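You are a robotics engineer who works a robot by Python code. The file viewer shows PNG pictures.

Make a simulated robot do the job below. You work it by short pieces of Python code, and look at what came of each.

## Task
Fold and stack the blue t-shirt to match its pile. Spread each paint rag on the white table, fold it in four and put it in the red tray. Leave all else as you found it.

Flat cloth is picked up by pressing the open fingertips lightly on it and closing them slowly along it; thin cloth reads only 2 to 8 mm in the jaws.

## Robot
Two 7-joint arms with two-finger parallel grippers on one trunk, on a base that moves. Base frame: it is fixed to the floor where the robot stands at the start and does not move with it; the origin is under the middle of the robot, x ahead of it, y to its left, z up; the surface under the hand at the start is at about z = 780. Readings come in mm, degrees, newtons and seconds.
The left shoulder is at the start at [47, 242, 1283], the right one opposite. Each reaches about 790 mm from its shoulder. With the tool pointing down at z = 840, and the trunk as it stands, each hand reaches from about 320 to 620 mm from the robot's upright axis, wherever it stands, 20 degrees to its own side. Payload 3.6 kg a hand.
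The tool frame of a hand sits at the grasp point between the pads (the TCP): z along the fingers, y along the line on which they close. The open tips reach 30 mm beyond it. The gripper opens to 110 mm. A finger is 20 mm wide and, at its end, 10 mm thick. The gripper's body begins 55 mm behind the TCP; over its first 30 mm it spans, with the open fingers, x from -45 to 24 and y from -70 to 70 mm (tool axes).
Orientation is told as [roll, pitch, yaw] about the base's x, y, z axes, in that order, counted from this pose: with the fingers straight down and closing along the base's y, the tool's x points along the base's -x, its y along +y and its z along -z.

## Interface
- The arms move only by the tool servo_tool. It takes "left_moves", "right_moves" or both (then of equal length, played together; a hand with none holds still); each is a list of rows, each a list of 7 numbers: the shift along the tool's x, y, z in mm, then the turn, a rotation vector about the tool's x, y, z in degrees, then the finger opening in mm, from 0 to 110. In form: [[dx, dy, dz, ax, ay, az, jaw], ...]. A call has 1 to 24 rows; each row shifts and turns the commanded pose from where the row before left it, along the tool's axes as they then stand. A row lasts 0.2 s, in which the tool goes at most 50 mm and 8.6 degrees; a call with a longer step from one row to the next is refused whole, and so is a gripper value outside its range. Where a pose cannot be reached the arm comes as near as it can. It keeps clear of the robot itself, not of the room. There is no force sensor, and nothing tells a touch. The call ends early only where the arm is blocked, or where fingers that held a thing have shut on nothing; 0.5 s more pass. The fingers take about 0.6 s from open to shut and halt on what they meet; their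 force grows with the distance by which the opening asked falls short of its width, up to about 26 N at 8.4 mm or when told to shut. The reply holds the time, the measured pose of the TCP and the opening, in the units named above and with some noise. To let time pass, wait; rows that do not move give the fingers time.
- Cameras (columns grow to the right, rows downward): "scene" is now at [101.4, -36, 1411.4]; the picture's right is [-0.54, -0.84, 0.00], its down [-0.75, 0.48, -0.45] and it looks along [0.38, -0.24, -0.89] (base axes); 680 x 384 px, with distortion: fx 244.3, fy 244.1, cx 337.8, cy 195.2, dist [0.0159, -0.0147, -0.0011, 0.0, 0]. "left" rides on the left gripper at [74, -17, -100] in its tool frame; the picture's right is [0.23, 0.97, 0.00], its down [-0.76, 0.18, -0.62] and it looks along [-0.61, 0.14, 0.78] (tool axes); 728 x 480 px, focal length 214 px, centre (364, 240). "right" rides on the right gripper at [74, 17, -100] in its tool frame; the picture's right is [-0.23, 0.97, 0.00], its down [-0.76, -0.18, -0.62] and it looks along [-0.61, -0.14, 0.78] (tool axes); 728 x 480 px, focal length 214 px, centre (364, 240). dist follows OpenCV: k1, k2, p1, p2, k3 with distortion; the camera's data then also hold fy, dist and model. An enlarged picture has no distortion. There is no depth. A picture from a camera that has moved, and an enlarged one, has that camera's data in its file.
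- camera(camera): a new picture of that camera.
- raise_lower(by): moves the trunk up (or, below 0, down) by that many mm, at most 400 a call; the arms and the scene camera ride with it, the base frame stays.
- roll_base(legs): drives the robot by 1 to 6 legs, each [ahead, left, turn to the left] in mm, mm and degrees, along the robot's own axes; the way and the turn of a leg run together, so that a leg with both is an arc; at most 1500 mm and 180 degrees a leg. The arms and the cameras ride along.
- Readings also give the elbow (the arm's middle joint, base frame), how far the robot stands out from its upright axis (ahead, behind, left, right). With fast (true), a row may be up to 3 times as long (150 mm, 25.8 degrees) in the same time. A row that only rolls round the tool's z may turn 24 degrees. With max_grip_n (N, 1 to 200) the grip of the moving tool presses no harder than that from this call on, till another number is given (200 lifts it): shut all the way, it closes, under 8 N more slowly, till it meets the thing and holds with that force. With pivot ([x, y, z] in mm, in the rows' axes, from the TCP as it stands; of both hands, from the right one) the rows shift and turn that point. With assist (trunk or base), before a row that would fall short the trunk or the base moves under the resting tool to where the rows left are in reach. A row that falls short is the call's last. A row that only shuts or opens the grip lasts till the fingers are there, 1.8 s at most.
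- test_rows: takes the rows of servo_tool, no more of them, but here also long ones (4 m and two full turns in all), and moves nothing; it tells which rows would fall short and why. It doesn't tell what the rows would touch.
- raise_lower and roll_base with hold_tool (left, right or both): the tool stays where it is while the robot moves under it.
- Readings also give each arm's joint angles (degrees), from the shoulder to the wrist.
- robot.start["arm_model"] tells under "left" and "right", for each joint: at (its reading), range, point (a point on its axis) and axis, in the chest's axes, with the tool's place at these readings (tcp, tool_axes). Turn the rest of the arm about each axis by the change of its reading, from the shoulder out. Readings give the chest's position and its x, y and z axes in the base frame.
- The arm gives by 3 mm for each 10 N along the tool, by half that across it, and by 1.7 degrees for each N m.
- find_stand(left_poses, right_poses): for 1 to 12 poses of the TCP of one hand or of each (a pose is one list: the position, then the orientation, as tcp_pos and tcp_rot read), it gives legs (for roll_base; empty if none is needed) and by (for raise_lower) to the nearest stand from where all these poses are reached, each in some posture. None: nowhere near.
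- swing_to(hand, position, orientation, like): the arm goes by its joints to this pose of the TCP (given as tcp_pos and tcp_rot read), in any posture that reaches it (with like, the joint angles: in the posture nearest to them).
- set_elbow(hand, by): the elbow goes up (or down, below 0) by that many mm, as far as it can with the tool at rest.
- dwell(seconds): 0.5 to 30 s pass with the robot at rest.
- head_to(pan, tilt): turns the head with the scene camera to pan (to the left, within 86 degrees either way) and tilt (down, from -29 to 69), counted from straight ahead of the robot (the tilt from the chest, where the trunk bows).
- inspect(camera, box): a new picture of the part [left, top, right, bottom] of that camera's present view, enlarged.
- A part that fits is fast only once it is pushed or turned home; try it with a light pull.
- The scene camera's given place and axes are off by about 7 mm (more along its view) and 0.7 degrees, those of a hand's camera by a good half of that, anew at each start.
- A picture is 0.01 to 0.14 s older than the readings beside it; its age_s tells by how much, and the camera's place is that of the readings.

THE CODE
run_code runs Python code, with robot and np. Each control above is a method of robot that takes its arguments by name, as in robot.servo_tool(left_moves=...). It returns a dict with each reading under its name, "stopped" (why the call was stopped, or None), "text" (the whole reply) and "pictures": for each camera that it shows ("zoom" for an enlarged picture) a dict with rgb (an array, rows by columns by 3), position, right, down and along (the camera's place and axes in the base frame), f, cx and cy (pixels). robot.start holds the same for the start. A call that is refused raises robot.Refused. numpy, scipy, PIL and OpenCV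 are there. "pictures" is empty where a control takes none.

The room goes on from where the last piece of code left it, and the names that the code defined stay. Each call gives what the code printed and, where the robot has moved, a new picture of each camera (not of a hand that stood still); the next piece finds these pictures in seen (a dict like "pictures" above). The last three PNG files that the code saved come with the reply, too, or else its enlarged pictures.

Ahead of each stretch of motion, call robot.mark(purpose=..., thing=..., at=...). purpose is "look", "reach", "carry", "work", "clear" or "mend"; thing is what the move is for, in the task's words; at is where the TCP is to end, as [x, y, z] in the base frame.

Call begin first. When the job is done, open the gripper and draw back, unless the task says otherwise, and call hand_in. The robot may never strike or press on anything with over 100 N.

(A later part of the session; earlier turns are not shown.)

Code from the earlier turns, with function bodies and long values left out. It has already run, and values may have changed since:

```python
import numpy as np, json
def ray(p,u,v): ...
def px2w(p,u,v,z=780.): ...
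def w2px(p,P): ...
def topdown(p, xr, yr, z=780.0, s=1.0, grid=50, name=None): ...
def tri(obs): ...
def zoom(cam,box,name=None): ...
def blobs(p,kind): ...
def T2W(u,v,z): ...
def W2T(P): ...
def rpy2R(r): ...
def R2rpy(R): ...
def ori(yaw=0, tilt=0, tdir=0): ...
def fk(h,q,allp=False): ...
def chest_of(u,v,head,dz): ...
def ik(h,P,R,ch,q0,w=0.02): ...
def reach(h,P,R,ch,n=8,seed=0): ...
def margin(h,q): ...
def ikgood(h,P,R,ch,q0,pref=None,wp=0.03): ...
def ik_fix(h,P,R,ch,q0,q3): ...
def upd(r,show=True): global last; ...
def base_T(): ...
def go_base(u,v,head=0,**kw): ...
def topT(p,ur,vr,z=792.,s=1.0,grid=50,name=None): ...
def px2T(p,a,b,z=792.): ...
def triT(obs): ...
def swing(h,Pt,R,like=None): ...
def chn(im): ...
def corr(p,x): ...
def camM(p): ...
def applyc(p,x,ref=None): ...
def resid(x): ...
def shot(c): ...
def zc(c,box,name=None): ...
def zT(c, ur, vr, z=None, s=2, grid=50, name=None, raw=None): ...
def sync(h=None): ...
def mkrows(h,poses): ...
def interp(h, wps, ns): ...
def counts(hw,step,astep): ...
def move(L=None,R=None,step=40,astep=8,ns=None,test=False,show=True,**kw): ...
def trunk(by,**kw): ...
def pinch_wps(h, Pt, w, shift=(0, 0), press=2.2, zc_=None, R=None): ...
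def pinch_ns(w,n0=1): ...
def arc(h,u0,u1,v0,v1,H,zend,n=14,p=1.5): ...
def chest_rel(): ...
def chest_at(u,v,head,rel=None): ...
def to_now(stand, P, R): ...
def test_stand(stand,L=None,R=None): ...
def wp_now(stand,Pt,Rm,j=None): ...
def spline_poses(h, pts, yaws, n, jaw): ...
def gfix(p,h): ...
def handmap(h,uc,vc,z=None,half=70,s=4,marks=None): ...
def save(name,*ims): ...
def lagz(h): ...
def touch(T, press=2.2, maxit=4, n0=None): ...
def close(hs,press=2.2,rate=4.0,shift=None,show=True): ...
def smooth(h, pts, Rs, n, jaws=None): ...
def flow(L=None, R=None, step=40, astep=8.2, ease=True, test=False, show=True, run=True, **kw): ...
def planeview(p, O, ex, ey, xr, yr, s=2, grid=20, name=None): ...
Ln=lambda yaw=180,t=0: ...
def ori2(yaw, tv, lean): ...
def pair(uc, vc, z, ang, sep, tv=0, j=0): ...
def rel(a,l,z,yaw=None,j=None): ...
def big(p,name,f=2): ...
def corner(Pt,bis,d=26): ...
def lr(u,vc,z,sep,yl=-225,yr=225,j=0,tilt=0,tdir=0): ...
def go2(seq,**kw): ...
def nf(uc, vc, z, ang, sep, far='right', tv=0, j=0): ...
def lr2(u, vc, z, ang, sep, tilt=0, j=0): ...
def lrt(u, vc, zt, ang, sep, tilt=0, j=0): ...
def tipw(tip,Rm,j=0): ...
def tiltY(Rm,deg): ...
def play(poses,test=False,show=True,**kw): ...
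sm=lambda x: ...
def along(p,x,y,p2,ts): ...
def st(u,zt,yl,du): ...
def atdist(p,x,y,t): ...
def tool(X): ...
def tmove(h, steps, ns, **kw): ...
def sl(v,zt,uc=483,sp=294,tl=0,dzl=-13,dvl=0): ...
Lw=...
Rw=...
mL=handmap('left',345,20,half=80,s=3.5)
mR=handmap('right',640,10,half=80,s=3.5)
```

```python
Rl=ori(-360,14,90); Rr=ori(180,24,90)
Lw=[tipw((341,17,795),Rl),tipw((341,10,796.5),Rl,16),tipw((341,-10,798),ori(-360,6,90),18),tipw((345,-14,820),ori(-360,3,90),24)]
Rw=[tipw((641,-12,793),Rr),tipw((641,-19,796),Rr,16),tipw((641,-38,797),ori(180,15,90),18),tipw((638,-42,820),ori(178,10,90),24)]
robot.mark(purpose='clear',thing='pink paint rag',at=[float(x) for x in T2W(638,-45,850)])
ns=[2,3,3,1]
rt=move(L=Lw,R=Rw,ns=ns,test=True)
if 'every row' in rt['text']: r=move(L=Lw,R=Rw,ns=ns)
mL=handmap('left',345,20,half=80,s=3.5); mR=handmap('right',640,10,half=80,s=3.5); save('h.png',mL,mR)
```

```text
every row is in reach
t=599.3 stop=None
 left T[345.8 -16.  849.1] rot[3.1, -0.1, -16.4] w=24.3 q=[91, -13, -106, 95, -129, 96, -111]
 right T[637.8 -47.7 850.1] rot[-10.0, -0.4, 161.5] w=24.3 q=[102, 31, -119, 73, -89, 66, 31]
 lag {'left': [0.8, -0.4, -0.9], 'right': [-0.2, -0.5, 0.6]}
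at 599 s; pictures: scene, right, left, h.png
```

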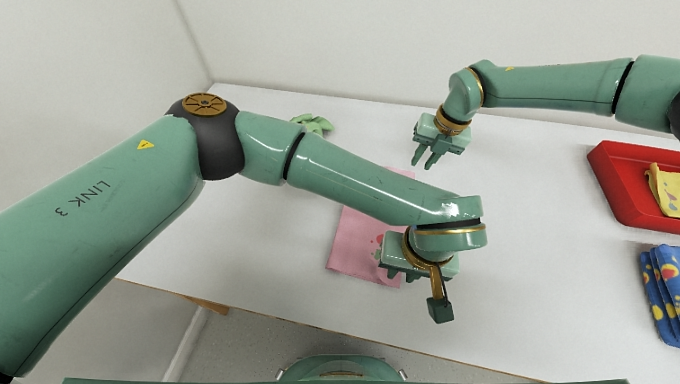

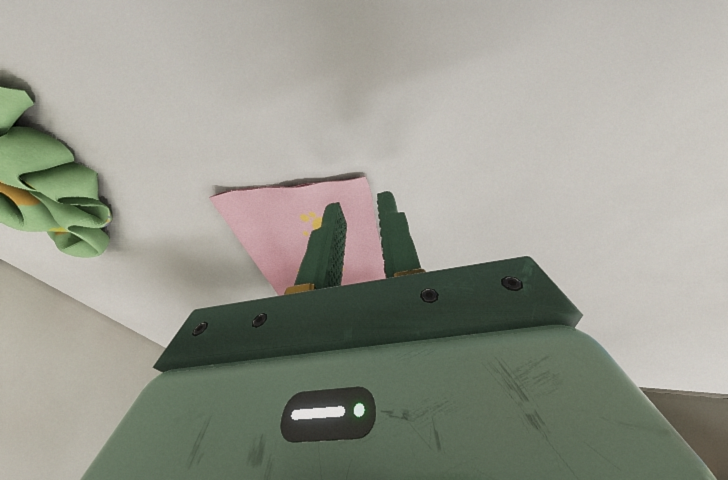

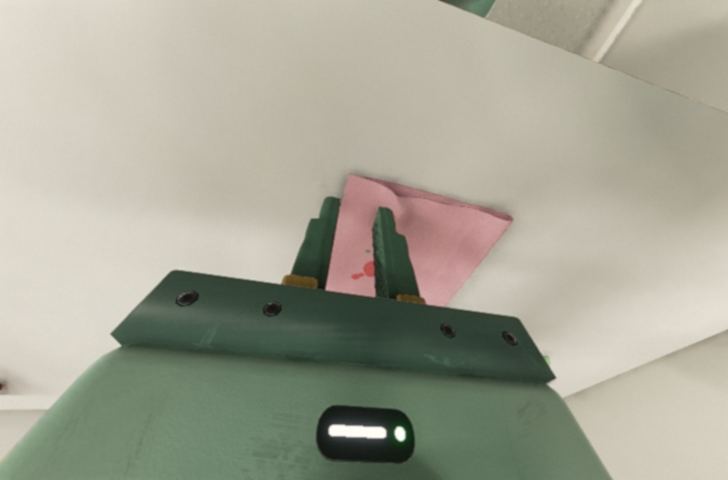

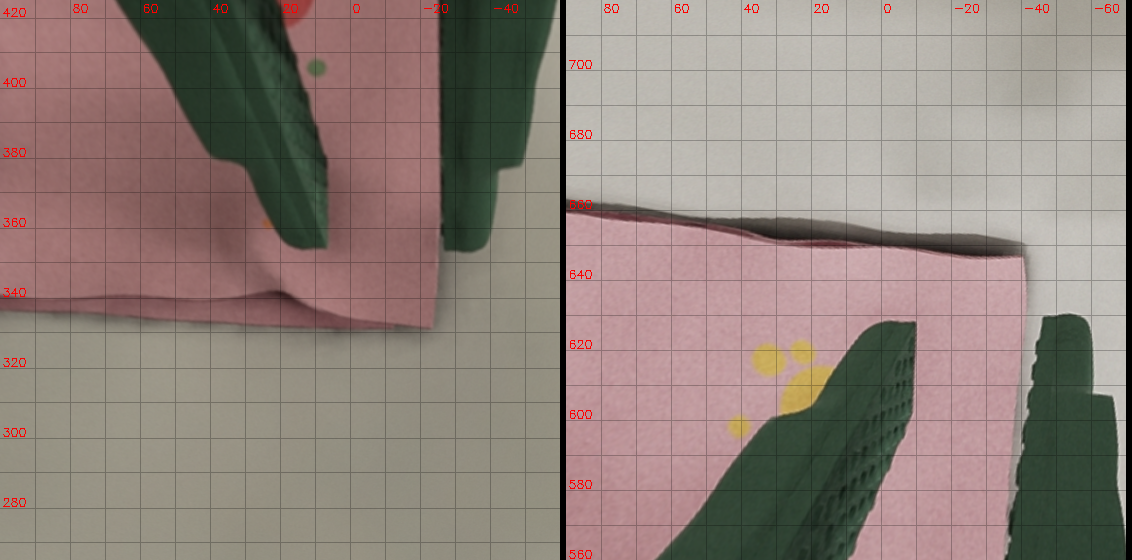

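```python
robot.mark(purpose='reach',thing='pink paint rag',at=[float(x) for x in T2W(495,0,812)])
Lp=interp('left',[((440,175,890),ori(-305),56)],[7]); Rp=interp('right',[((580,-75,885),ori(125),44)],[7])
w=np.array([14,20,22,22,22,22,20,14.]); w*=165/w.sum()
for y in -305+np.cumsum(w): Lp.append((Lp[-1][0],ori(y),56)); Rp.append(Rp[-1])
rt=robot.test_rows(left_moves=mkrows('left',Lp),right_moves=mkrows('right',Rp)); print(rt['text'])
if 'every row' in rt['text']: r=play({'left':Lp,'right':Rp})
q=zT('scene',(280,700),(-100,220),s=2,name='m.png',raw='q.png')
b=zc('right',[150,60,600,300],'b.png')
```

```text
every row is in reach
t=602.7 stop=None
 left T[440.9 175.8 888.9] rot[0.3, 0.0, -156.3] w=56.4 q=[80, 22, -82, 104, -147, 116, 70]
 right T[579.2 -75.1 885.6] rot[-0.1, 0.2, 108.6] w=44.3 q=[112, 36, -125, 94, -101, 74, 98]
 lag {'left': [0.9, 0.8, -1.1], 'right': [-0.8, -0.1, 0.6]}
at 603 s; pictures: scene, right, left, q.png, m.png, b.png
```

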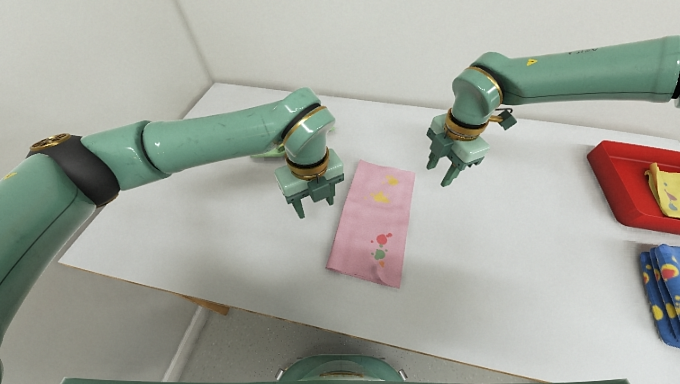

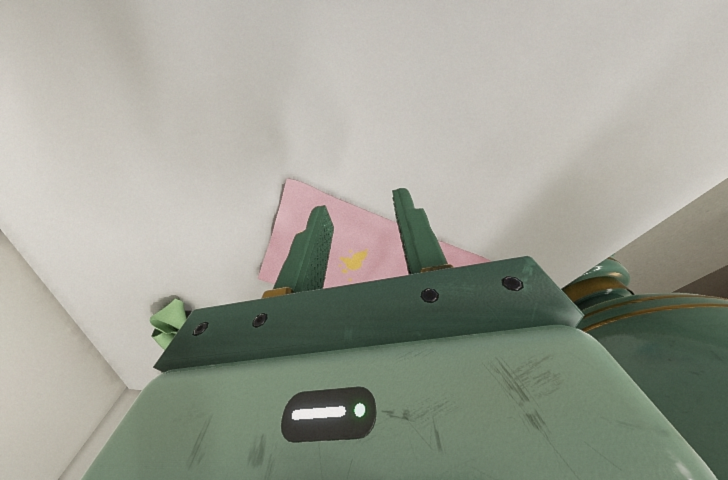

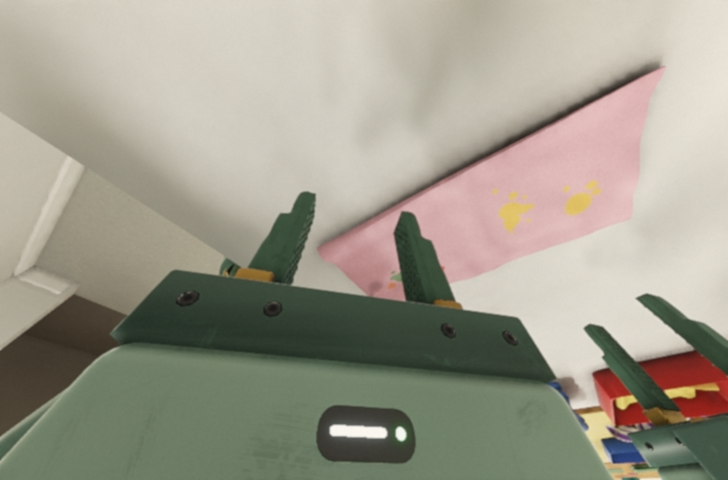

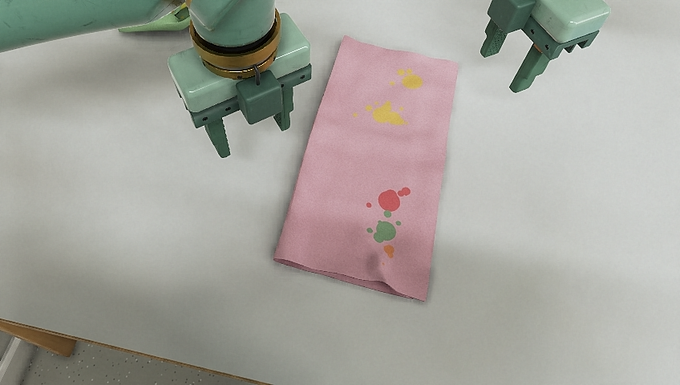

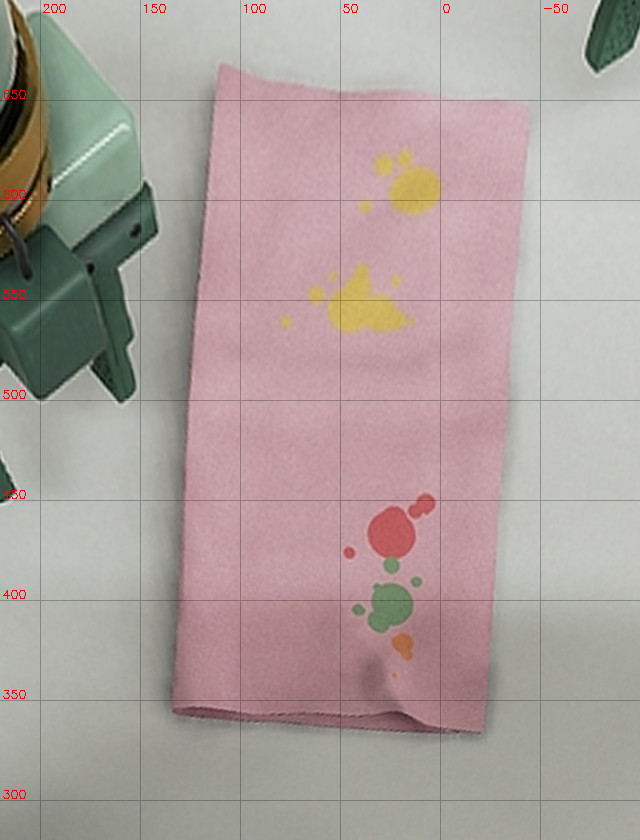

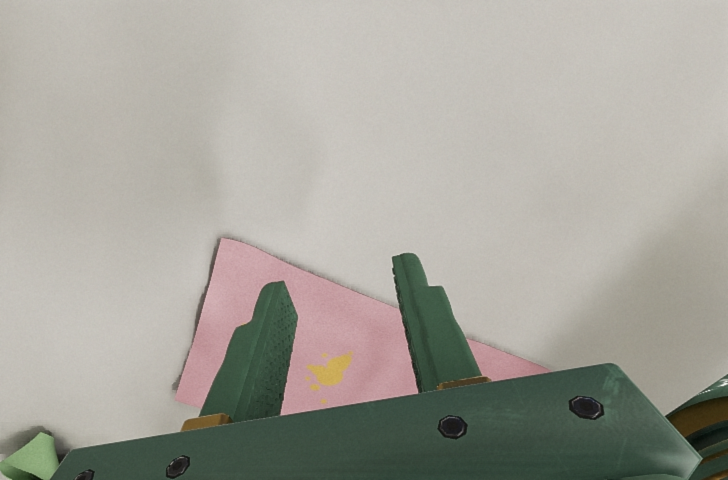

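```python
ang=-4.1
pre=lr2(508,53.5,862,ang,117,j=52)
Lw=[((485,135,880),ori(-112),54),pre[0]]
Rw=[((535,-28,878),ori(102),50),pre[1]]
r=flow(L=Lw,R=Rw,test=True)
a=gfix(zT('left',(320,690),(-60,160),z=788,s=1,grid=0),'left'); b=gfix(zT('right',(320,690),(-60,160),z=785,s=1,grid=0),'right')
save('h.png',topT(a,(320,690),(-60,160),788,2.5,20),topT(b,(320,690),(-60,160),785,2.5,20))
print(pre[0][0],pre[1][0])
```

```text
every row is in reach
t=604.5 stop=None
 left T[512.6 112.5 864.1] rot[-0.1, -0.2, -110.3] w=53.4 q=[82, 5, -86, 77, -142, 107, 112]
 right T[502.8  -4.5 863. ] rot[-0.2, 0.2, 69.4] w=50.4 q=[108, 29, -122, 105, -110, 73, 159]
 lag {'left': [0.4, 0.7, -0.7], 'right': [-1.0, 0.4, 1.0]}
(np.float64(512.1826004934621), np.float64(111.85028580146022), np.float64(864.8)) (np.float64(503.81739950653787), np.float64(-4.850285801460224), np.float64(862.0))
at 604 s; pictures: scene, right, left, h.png
```

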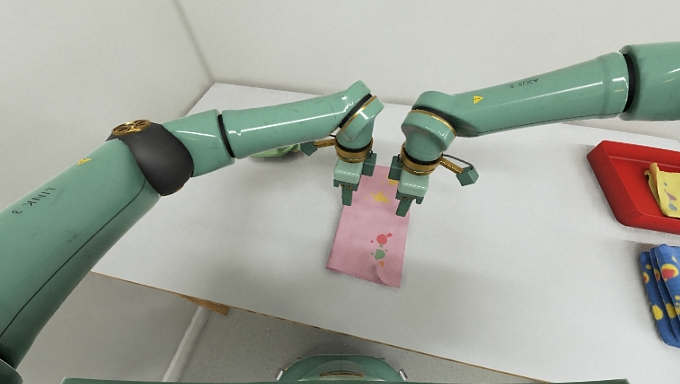

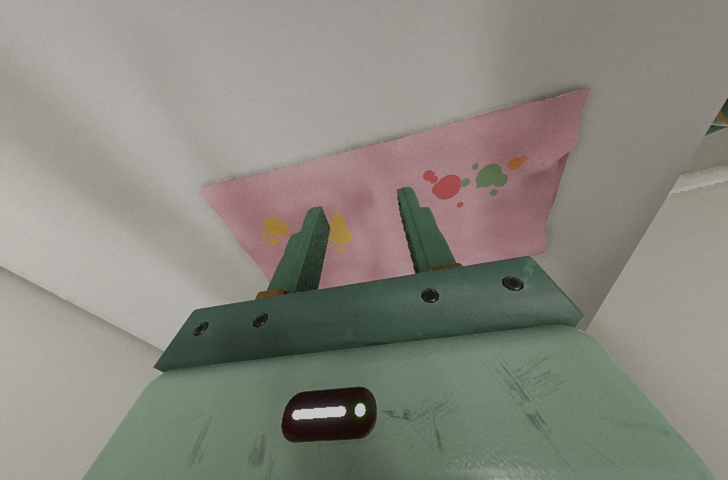

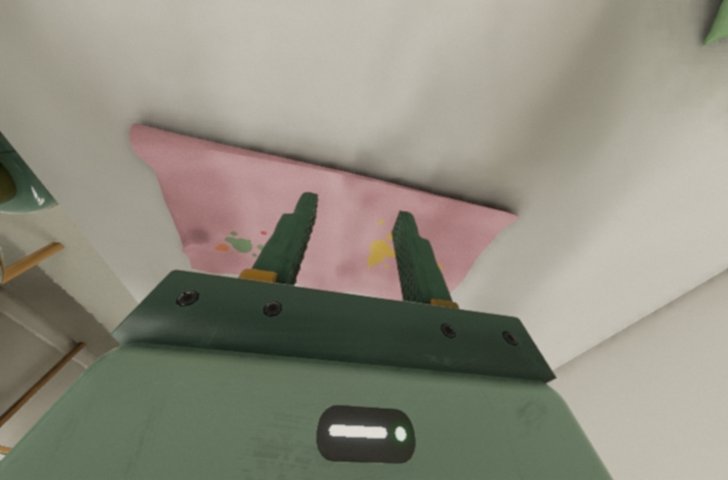

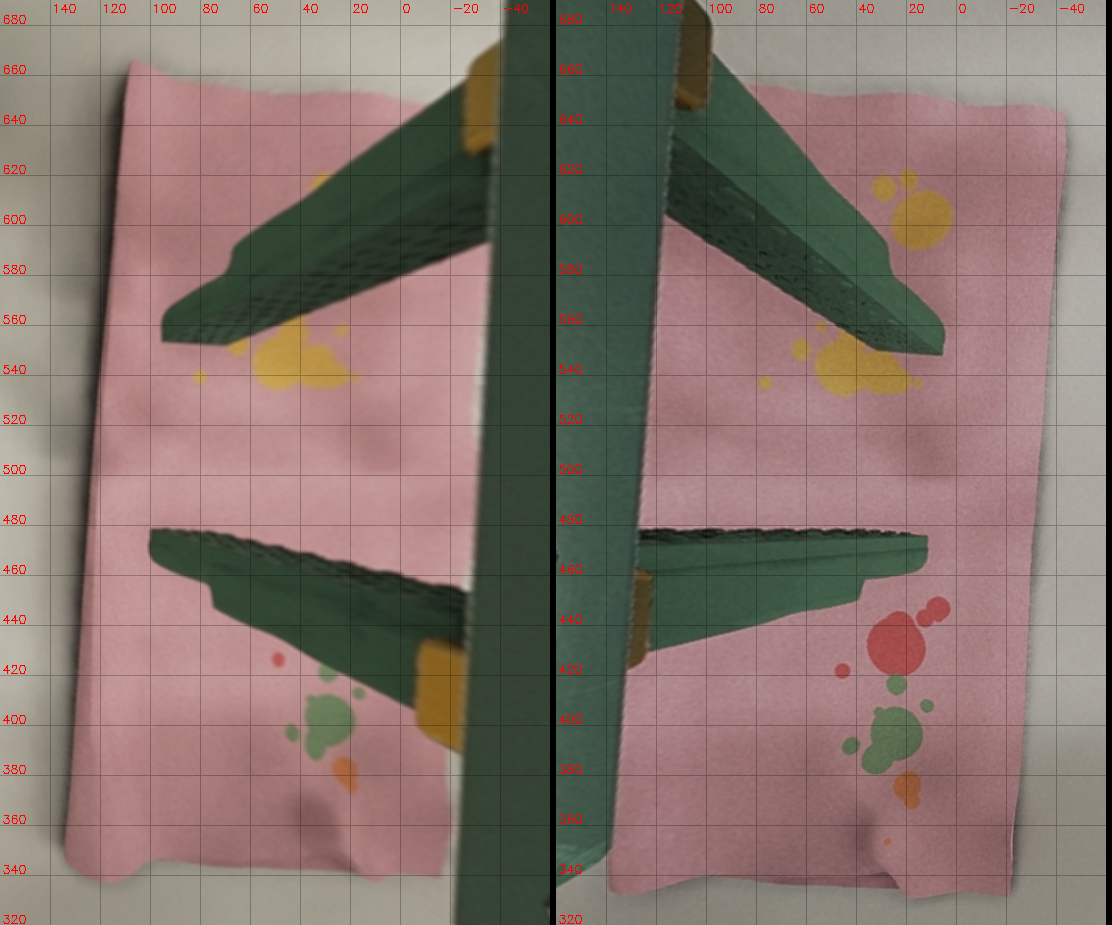

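```python
z=touch({'left':(513,111,814.3,ori(-94),54),'right':(501.5,-5.5,811.7,tiltY(ori(86),-0.4),54)},press=2.8)
r=close(['left','right'],press=3.0)
a=zc('left',[290,140,440,250]); b=zc('right',[290,140,440,250]); save('h.png',a['rgb'],b['rgb'])
```

```text
z {'left': 814.4, 'right': 811.0} lag {'left': np.float64(3.3), 'right': np.float64(2.5)}
t=616.0 stop=None
 left T[513.6 110.8 814.5] rot[0.3, -0.4, -110.5] w=4.4 q=[77, 4, -87, 72, -144, 101, 112]
 right T[500.9  -4.9 811. ] rot[0.3, 0.0, 69.8] w=8.2 q=[100, 28, -120, 100, -115, 71, 159]
 lag {'left': [0.6, -0.2, 2.2], 'right': [-0.6, 0.6, 2.1]}
at 616 s; pictures: scene, right, left, h.png
```

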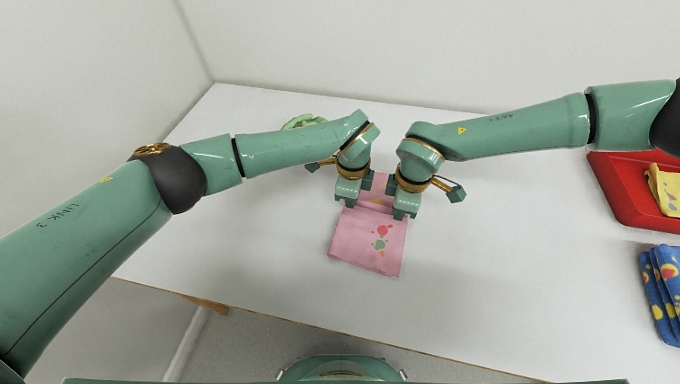

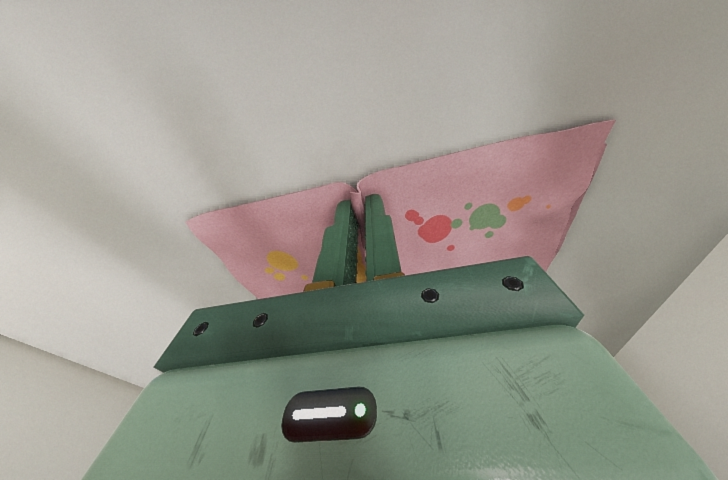

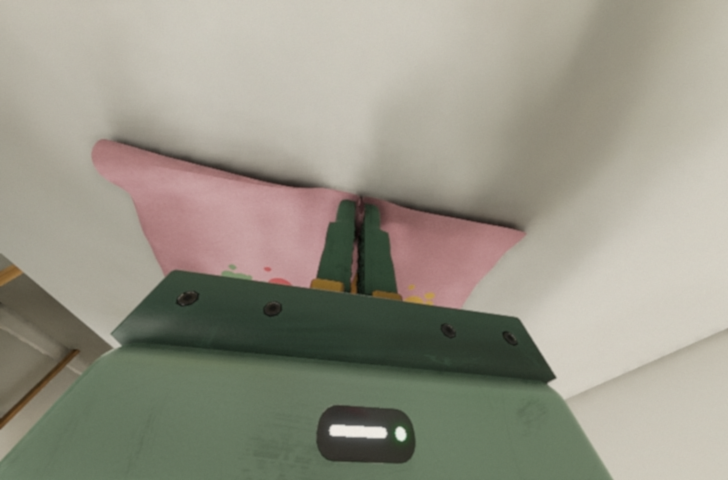

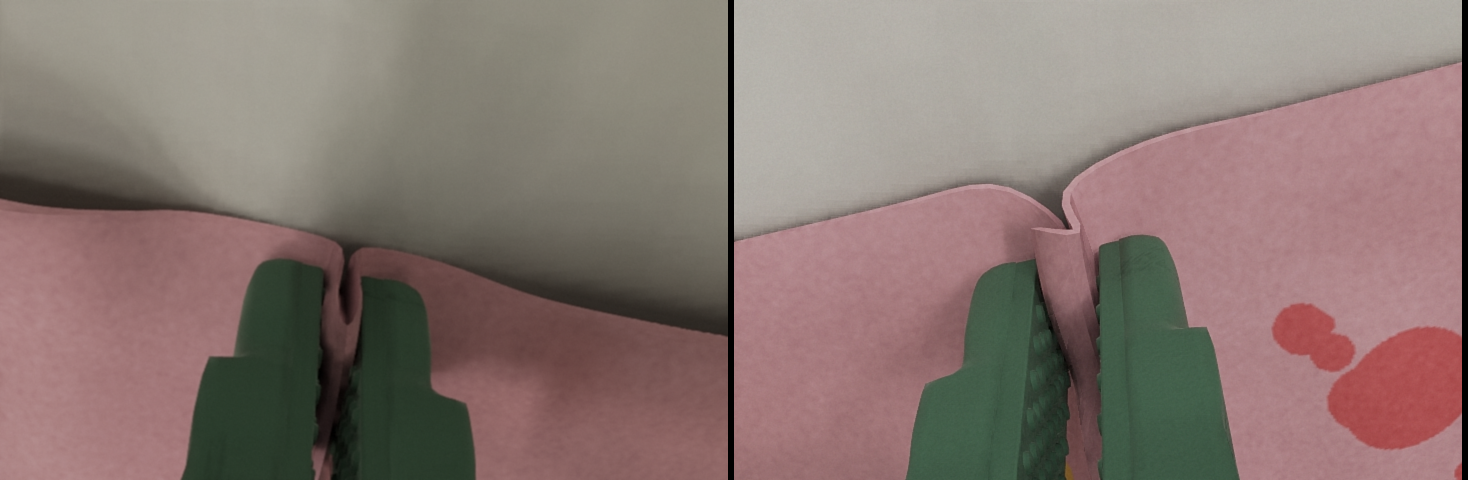

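```python
robot.mark(purpose='work',thing='pink paint rag',at=[float(x) for x in T2W(501,-5,852)])
r=move(L=[((513,111,854),None,0)],R=[((501.5,-5.8,851),None,0)],ns=[5])
a=zc('left',[290,110,440,240]); b=zc('right',[290,110,440,240]); save('h.png',a['rgb'],b['rgb'])
```

```text
t=617.7 stop=None
 left T[513.5 111.1 852.8] rot[0.3, -0.2, -110.5] w=4.4 q=[81, 5, -86, 76, -142, 106, 112]
 right T[500.3  -6.1 851.9] rot[0.3, 0.0, 69.7] w=3.6 q=[105, 30, -119, 104, -113, 75, 158]
 lag {'left': [0.5, 0.1, -1.2], 'right': [-1.2, -0.3, 0.9]}
at 618 s; pictures: scene, right, left, h.png
```

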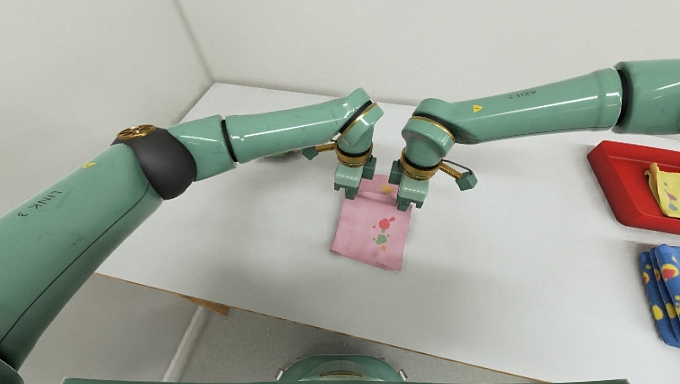

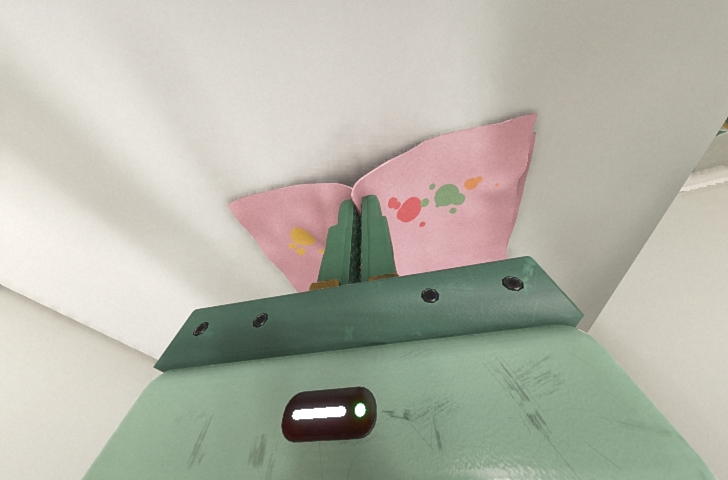

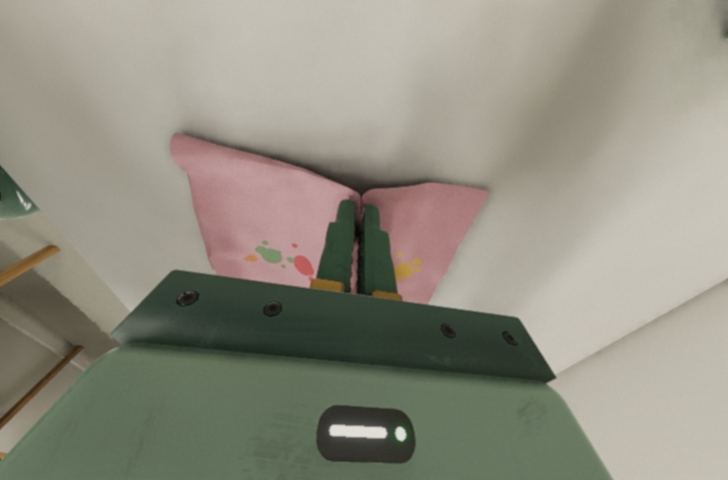

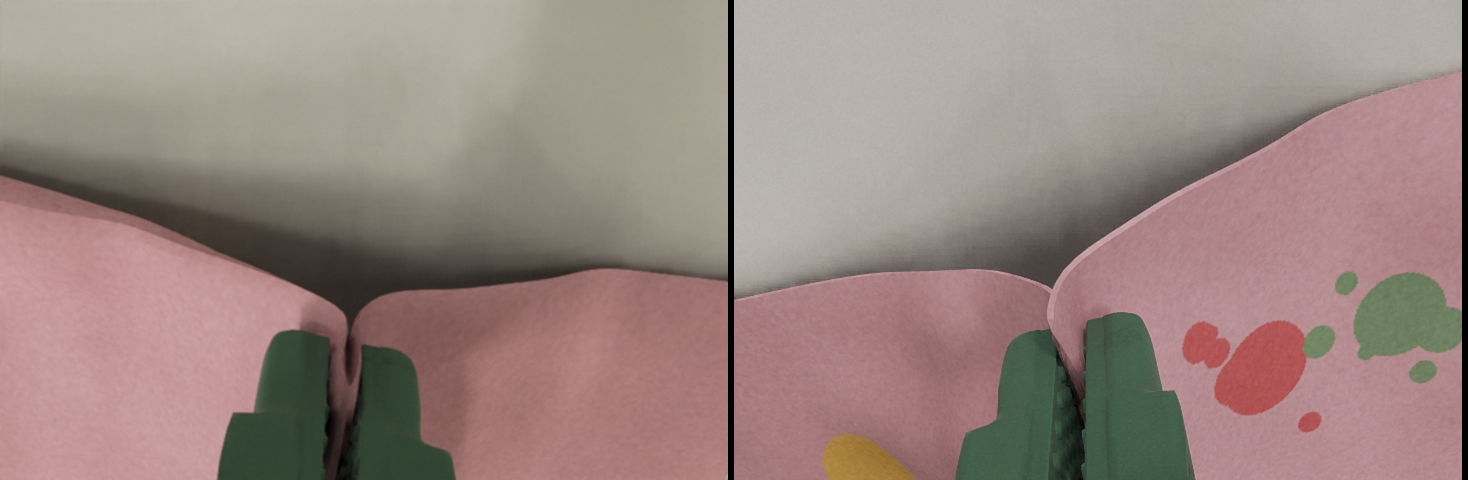

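```python
robot.mark(purpose='look',thing='pink paint rag',at=[float(x) for x in T2W(500,-20,856)])
r=move(L=[((513,111,860),None,0)],R=[tipw((501.5,-5,830),ori(86,30,86))],ns=[4])
b=zc('right',[290,110,440,240],'b.png')
```

```text
t=619.0 stop=None
 left T[513.3 109.8 859.8] rot[0.0, -0.1, -110.6] w=4.4 q=[82, 4, -86, 76, -142, 107, 112]
 right T[499.6 -19.1 855.8] rot[0.0, -30.1, 69.5] w=3.6 q=[93, 52, -110, 113, -108, 46, 153]
 lag {'left': [0.3, -1.2, -0.2], 'right': [-0.9, 0.9, -0.2]}
at 619 s; pictures: scene, right, left, b.png
```

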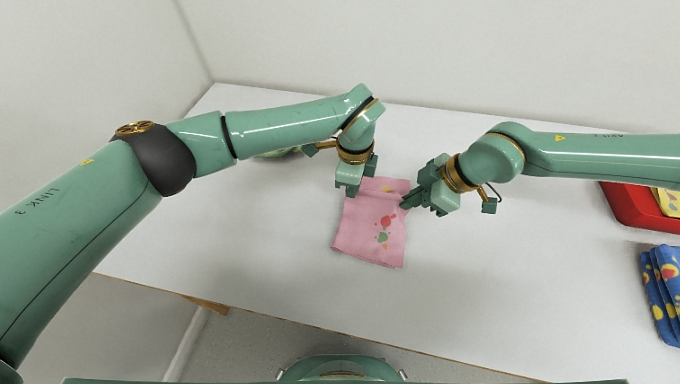

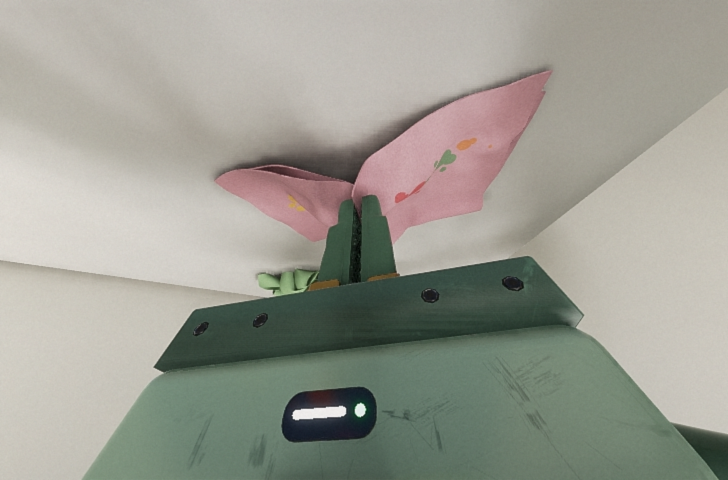

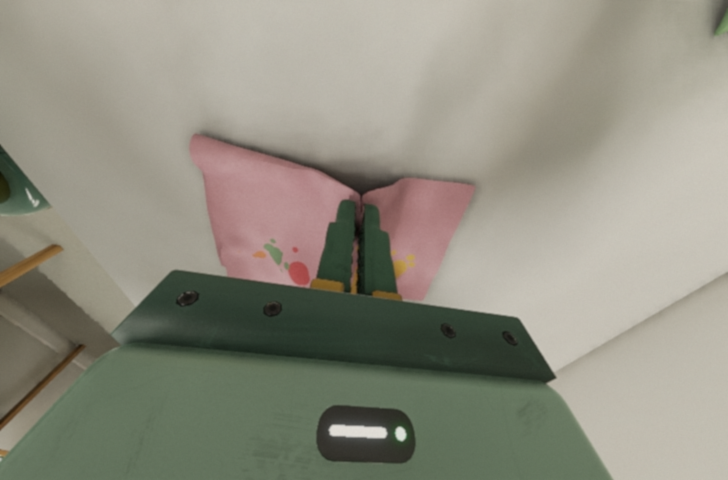

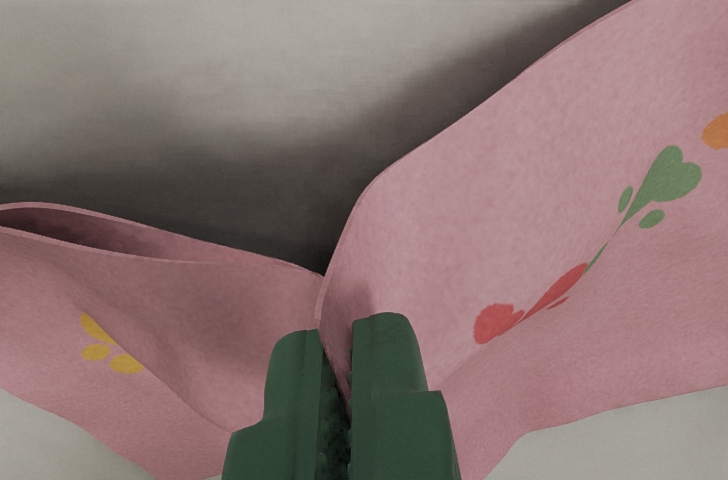

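```python
robot.mark(purpose='work',thing='pink paint rag',at=[float(x) for x in T2W(507,-6,995)])
sep=118.5
w1=lr2(507,53,900,-4,117.5); w1[1]=tipw(np.array(w1[1][0])-[0,0,30],ori(86,10,86))
r=go2([w1,lr2(507,53,995,0,sep)],step=24)
a=zc('left',[270,80,470,230]); b=zc('right',[260,80,460,230]); save('h.png',a['rgb'],b['rgb'])
q=zc('scene',[310,120,470,250],'q.png')
```

```text
t=621.5 stop=None
 left T[507.9 112.4 996.6] rot[0.2, -0.2, -106.7] w=4.4 q=[97, 6, -82, 82, -135, 120, 113]
 right T[506.   -6.1 995.6] rot[0.0, 0.0, 73.7] w=3.6 q=[121, 33, -113, 108, -102, 89, 144]
 lag {'left': [0.9, 0.1, -1.2], 'right': [-1.0, 0.1, 0.6]}
at 624 s; pictures: scene, right, left, h.png, q.png
```

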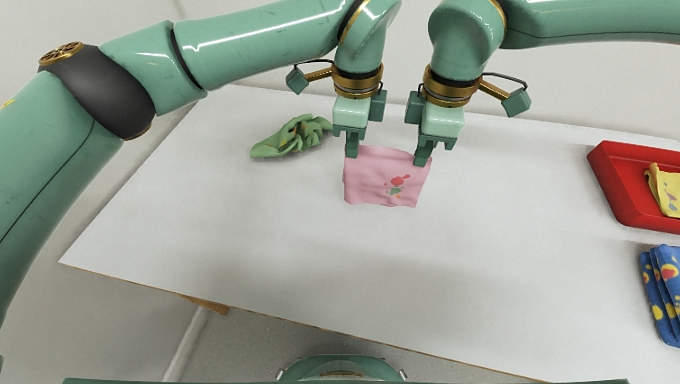

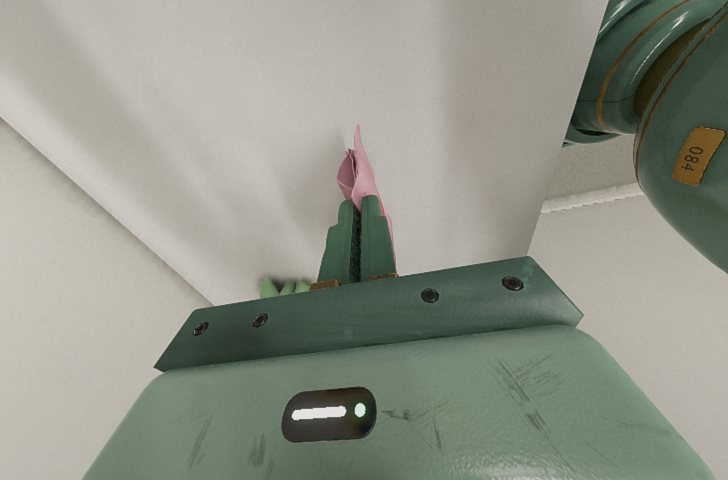

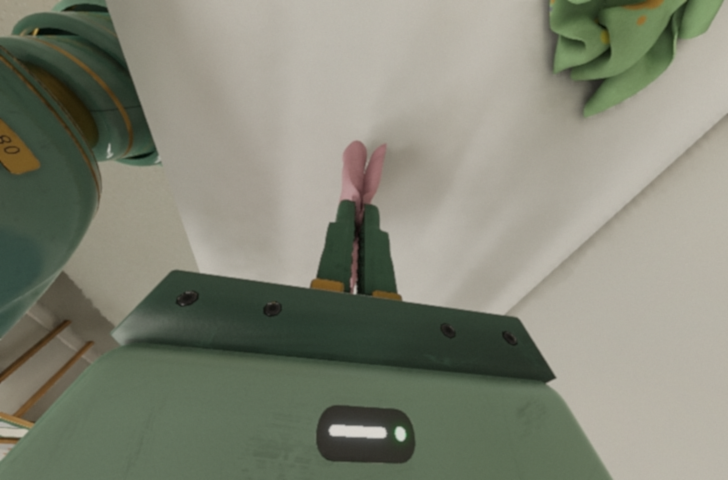

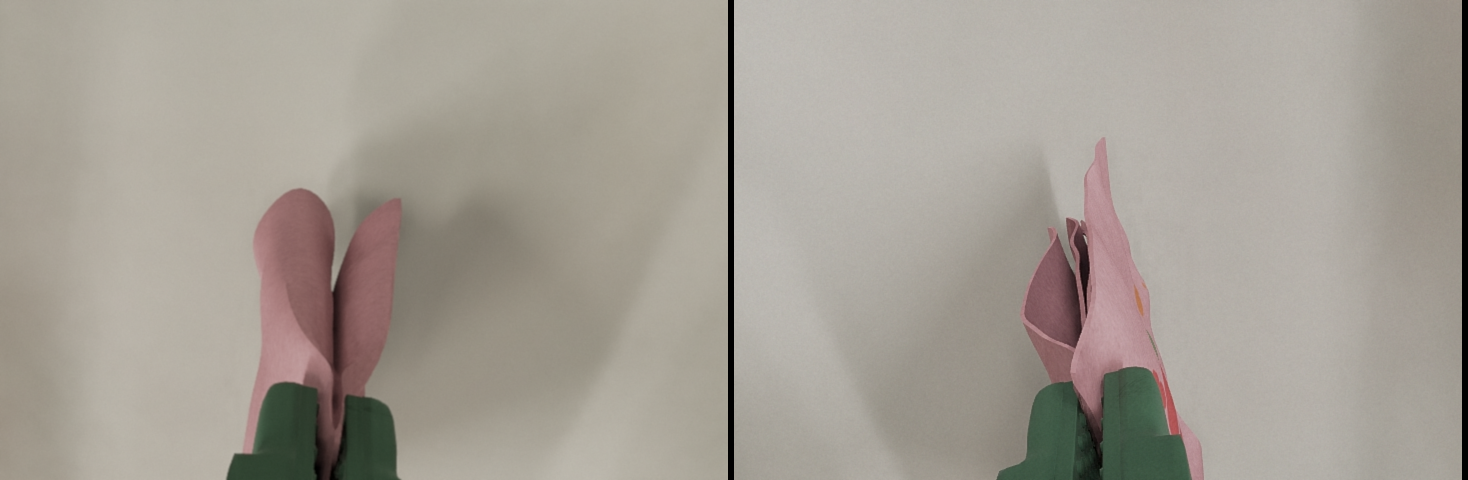

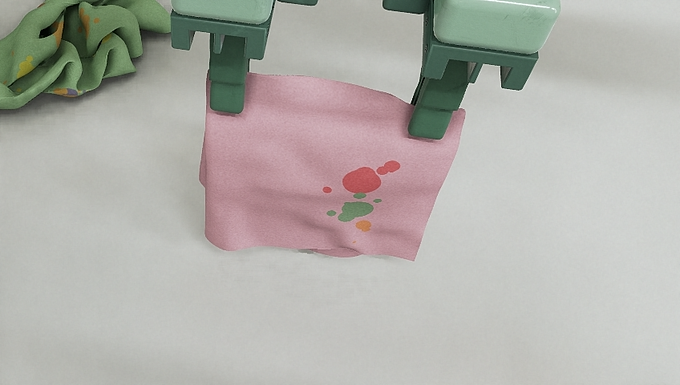

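```python
b=zc('right',[320,115,400,215]); big(b,'b.png',2); q=zc('scene',[335,140,440,220]); big(q,'q.png',2)
```

```text
at 624 s; pictures: b.png, q.png
```

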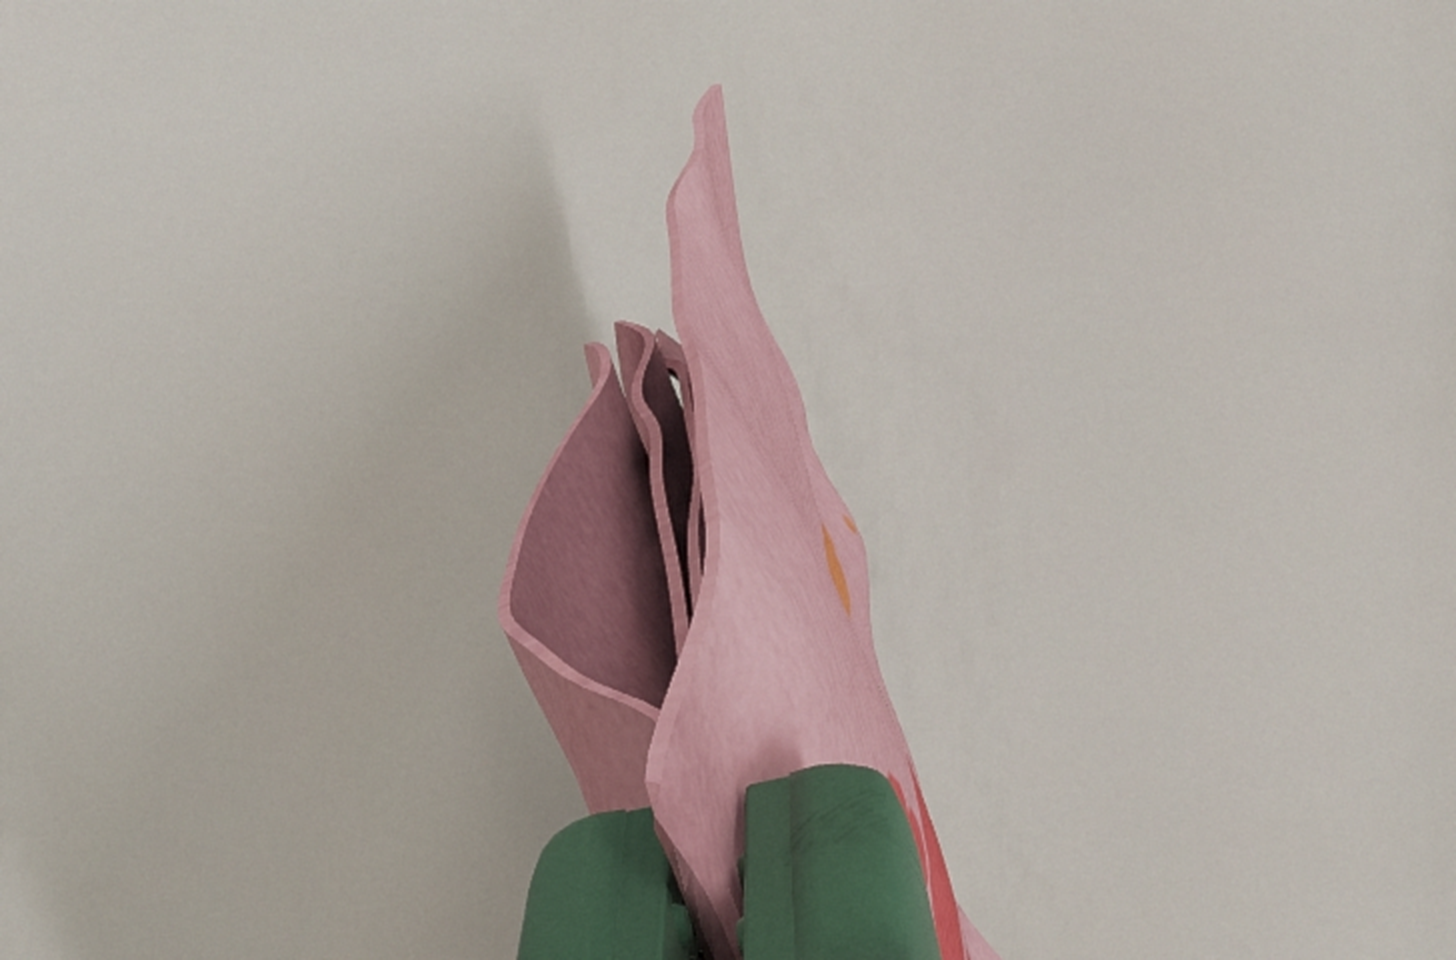

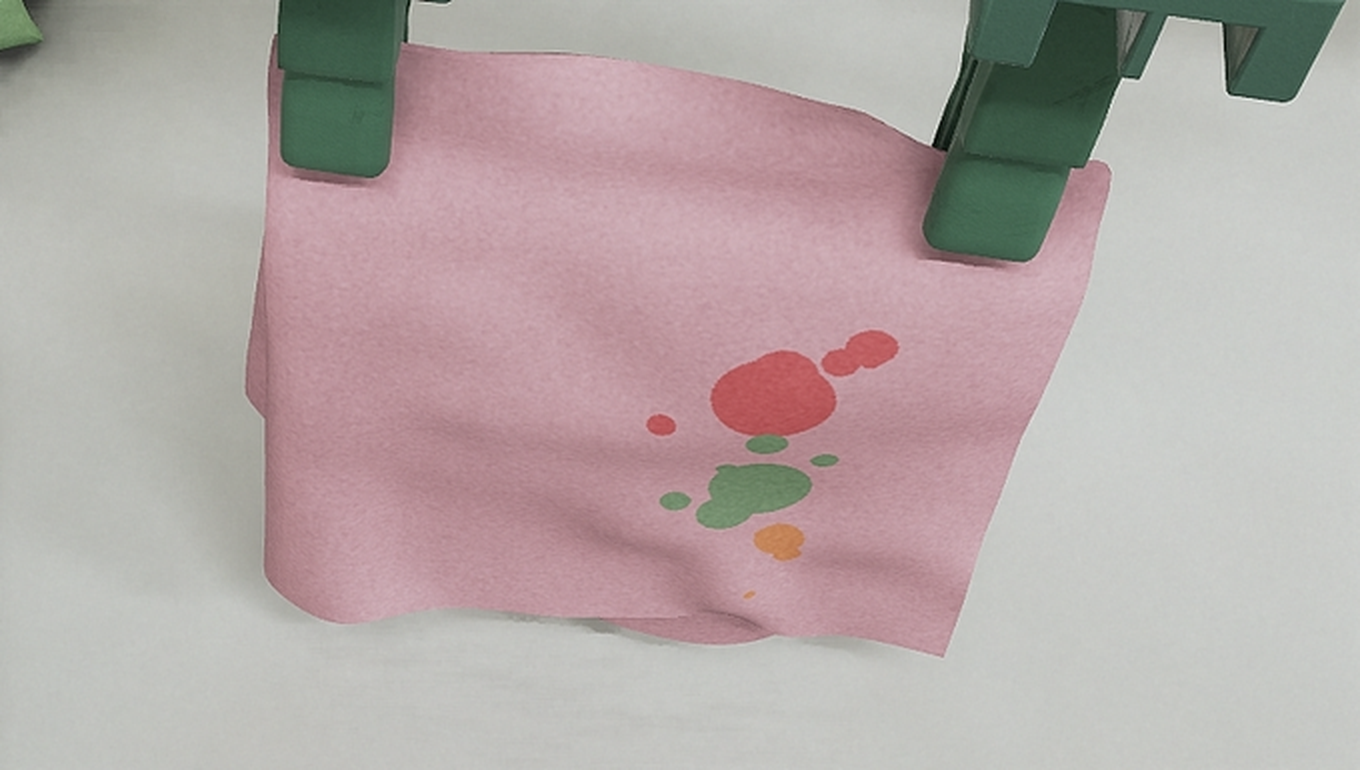

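```python
print(triT([(q,472,328),(b,359,43)]))
stand=(20,-560,-7); vc=-600
def lrt2(u,zt,tilt,dzr=8,j=0,vc_=None):
    w=lrt(u,vc if vc_ is None else vc_,zt,0,sep,tilt,j); P,Rm,jj=w[1]; w[1]=((P[0],P[1],P[2]+dzr),Rm,jj); return w
seqT=[lrt2(750,1005,30,0),lrt2(786,960,36,3),lrt2(774,930,35,5),lrt2(708,864,26,8),lrt2(655,813,17,10),lrt2(638,800,15,12)]
pre=lrt(690,vc,1030,0,sep,20)
test_stand(stand,L=[(w[0][0],w[0][1]) for w in [pre]+seqT],R=[(w[1][0],w[1][1]) for w in [pre]+seqT])
print(wp_now(stand,*pre[0])[0],wp_now(stand,*pre[1])[0])
```

```text
(array([505. , -36.2, 828.3]), array([1.7, 1.7]))
every row is in reach
(np.float64(636.2709567280706), np.float64(263.52448434482073), np.float64(1060.9907786235772)) (np.float64(674.2635961124734), np.float64(151.28006643191628), np.float64(1058.1907786235772))
at 624 s; pictures: scene
```

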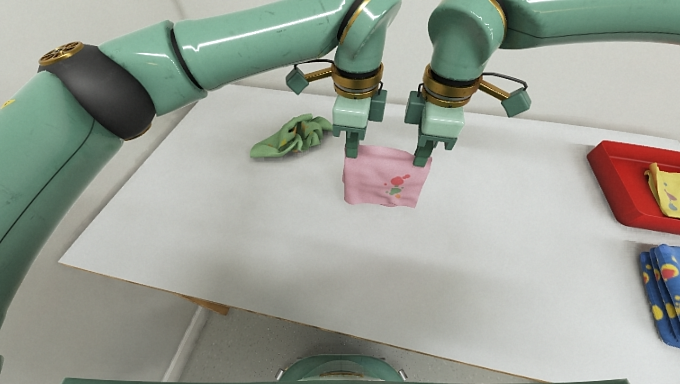

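```python
stand=(20,-495,-7)
test_stand(stand,L=[(w[0][0],w[0][1]) for w in [pre]+seqT],R=[(w[1][0],w[1][1]) for w in [pre]+seqT])
robot.mark(purpose='carry',thing='pink paint rag',at=[float(x) for x in T2W(*seqT[-1][1][0])])
r=flow(L=[wp_now(stand,*pre[0])],R=[wp_now(stand,*pre[1])],test=True,step=30,show=False)
if r: 
    go_base(*stand); sync()
    q=zT('scene',(480,900),(-900,-440),z=786,s=2,name='m.png')
    b=zc('right',[280,80,460,260],'b.png')
```

```text
every row is in reach
every row is in reach
t=630.4 stop=None
 left T[ 680.5 -543.9 1060.5] rot[20.1, -0.2, -106.2] w=4.4 q=[104, 3, -81, 54, -143, 108, 112]
 right T[ 678.9 -662.4 1058.9] rot[-19.9, 0.1, 73.7] w=3.6 q=[117, 10, -110, 58, -103, 83, 106]
base [  23.1 -501.    -7.1] [710.0, 330.0, 300.0, 350.0]
at 632 s; pictures: scene, right, left, m.png, b.png
```

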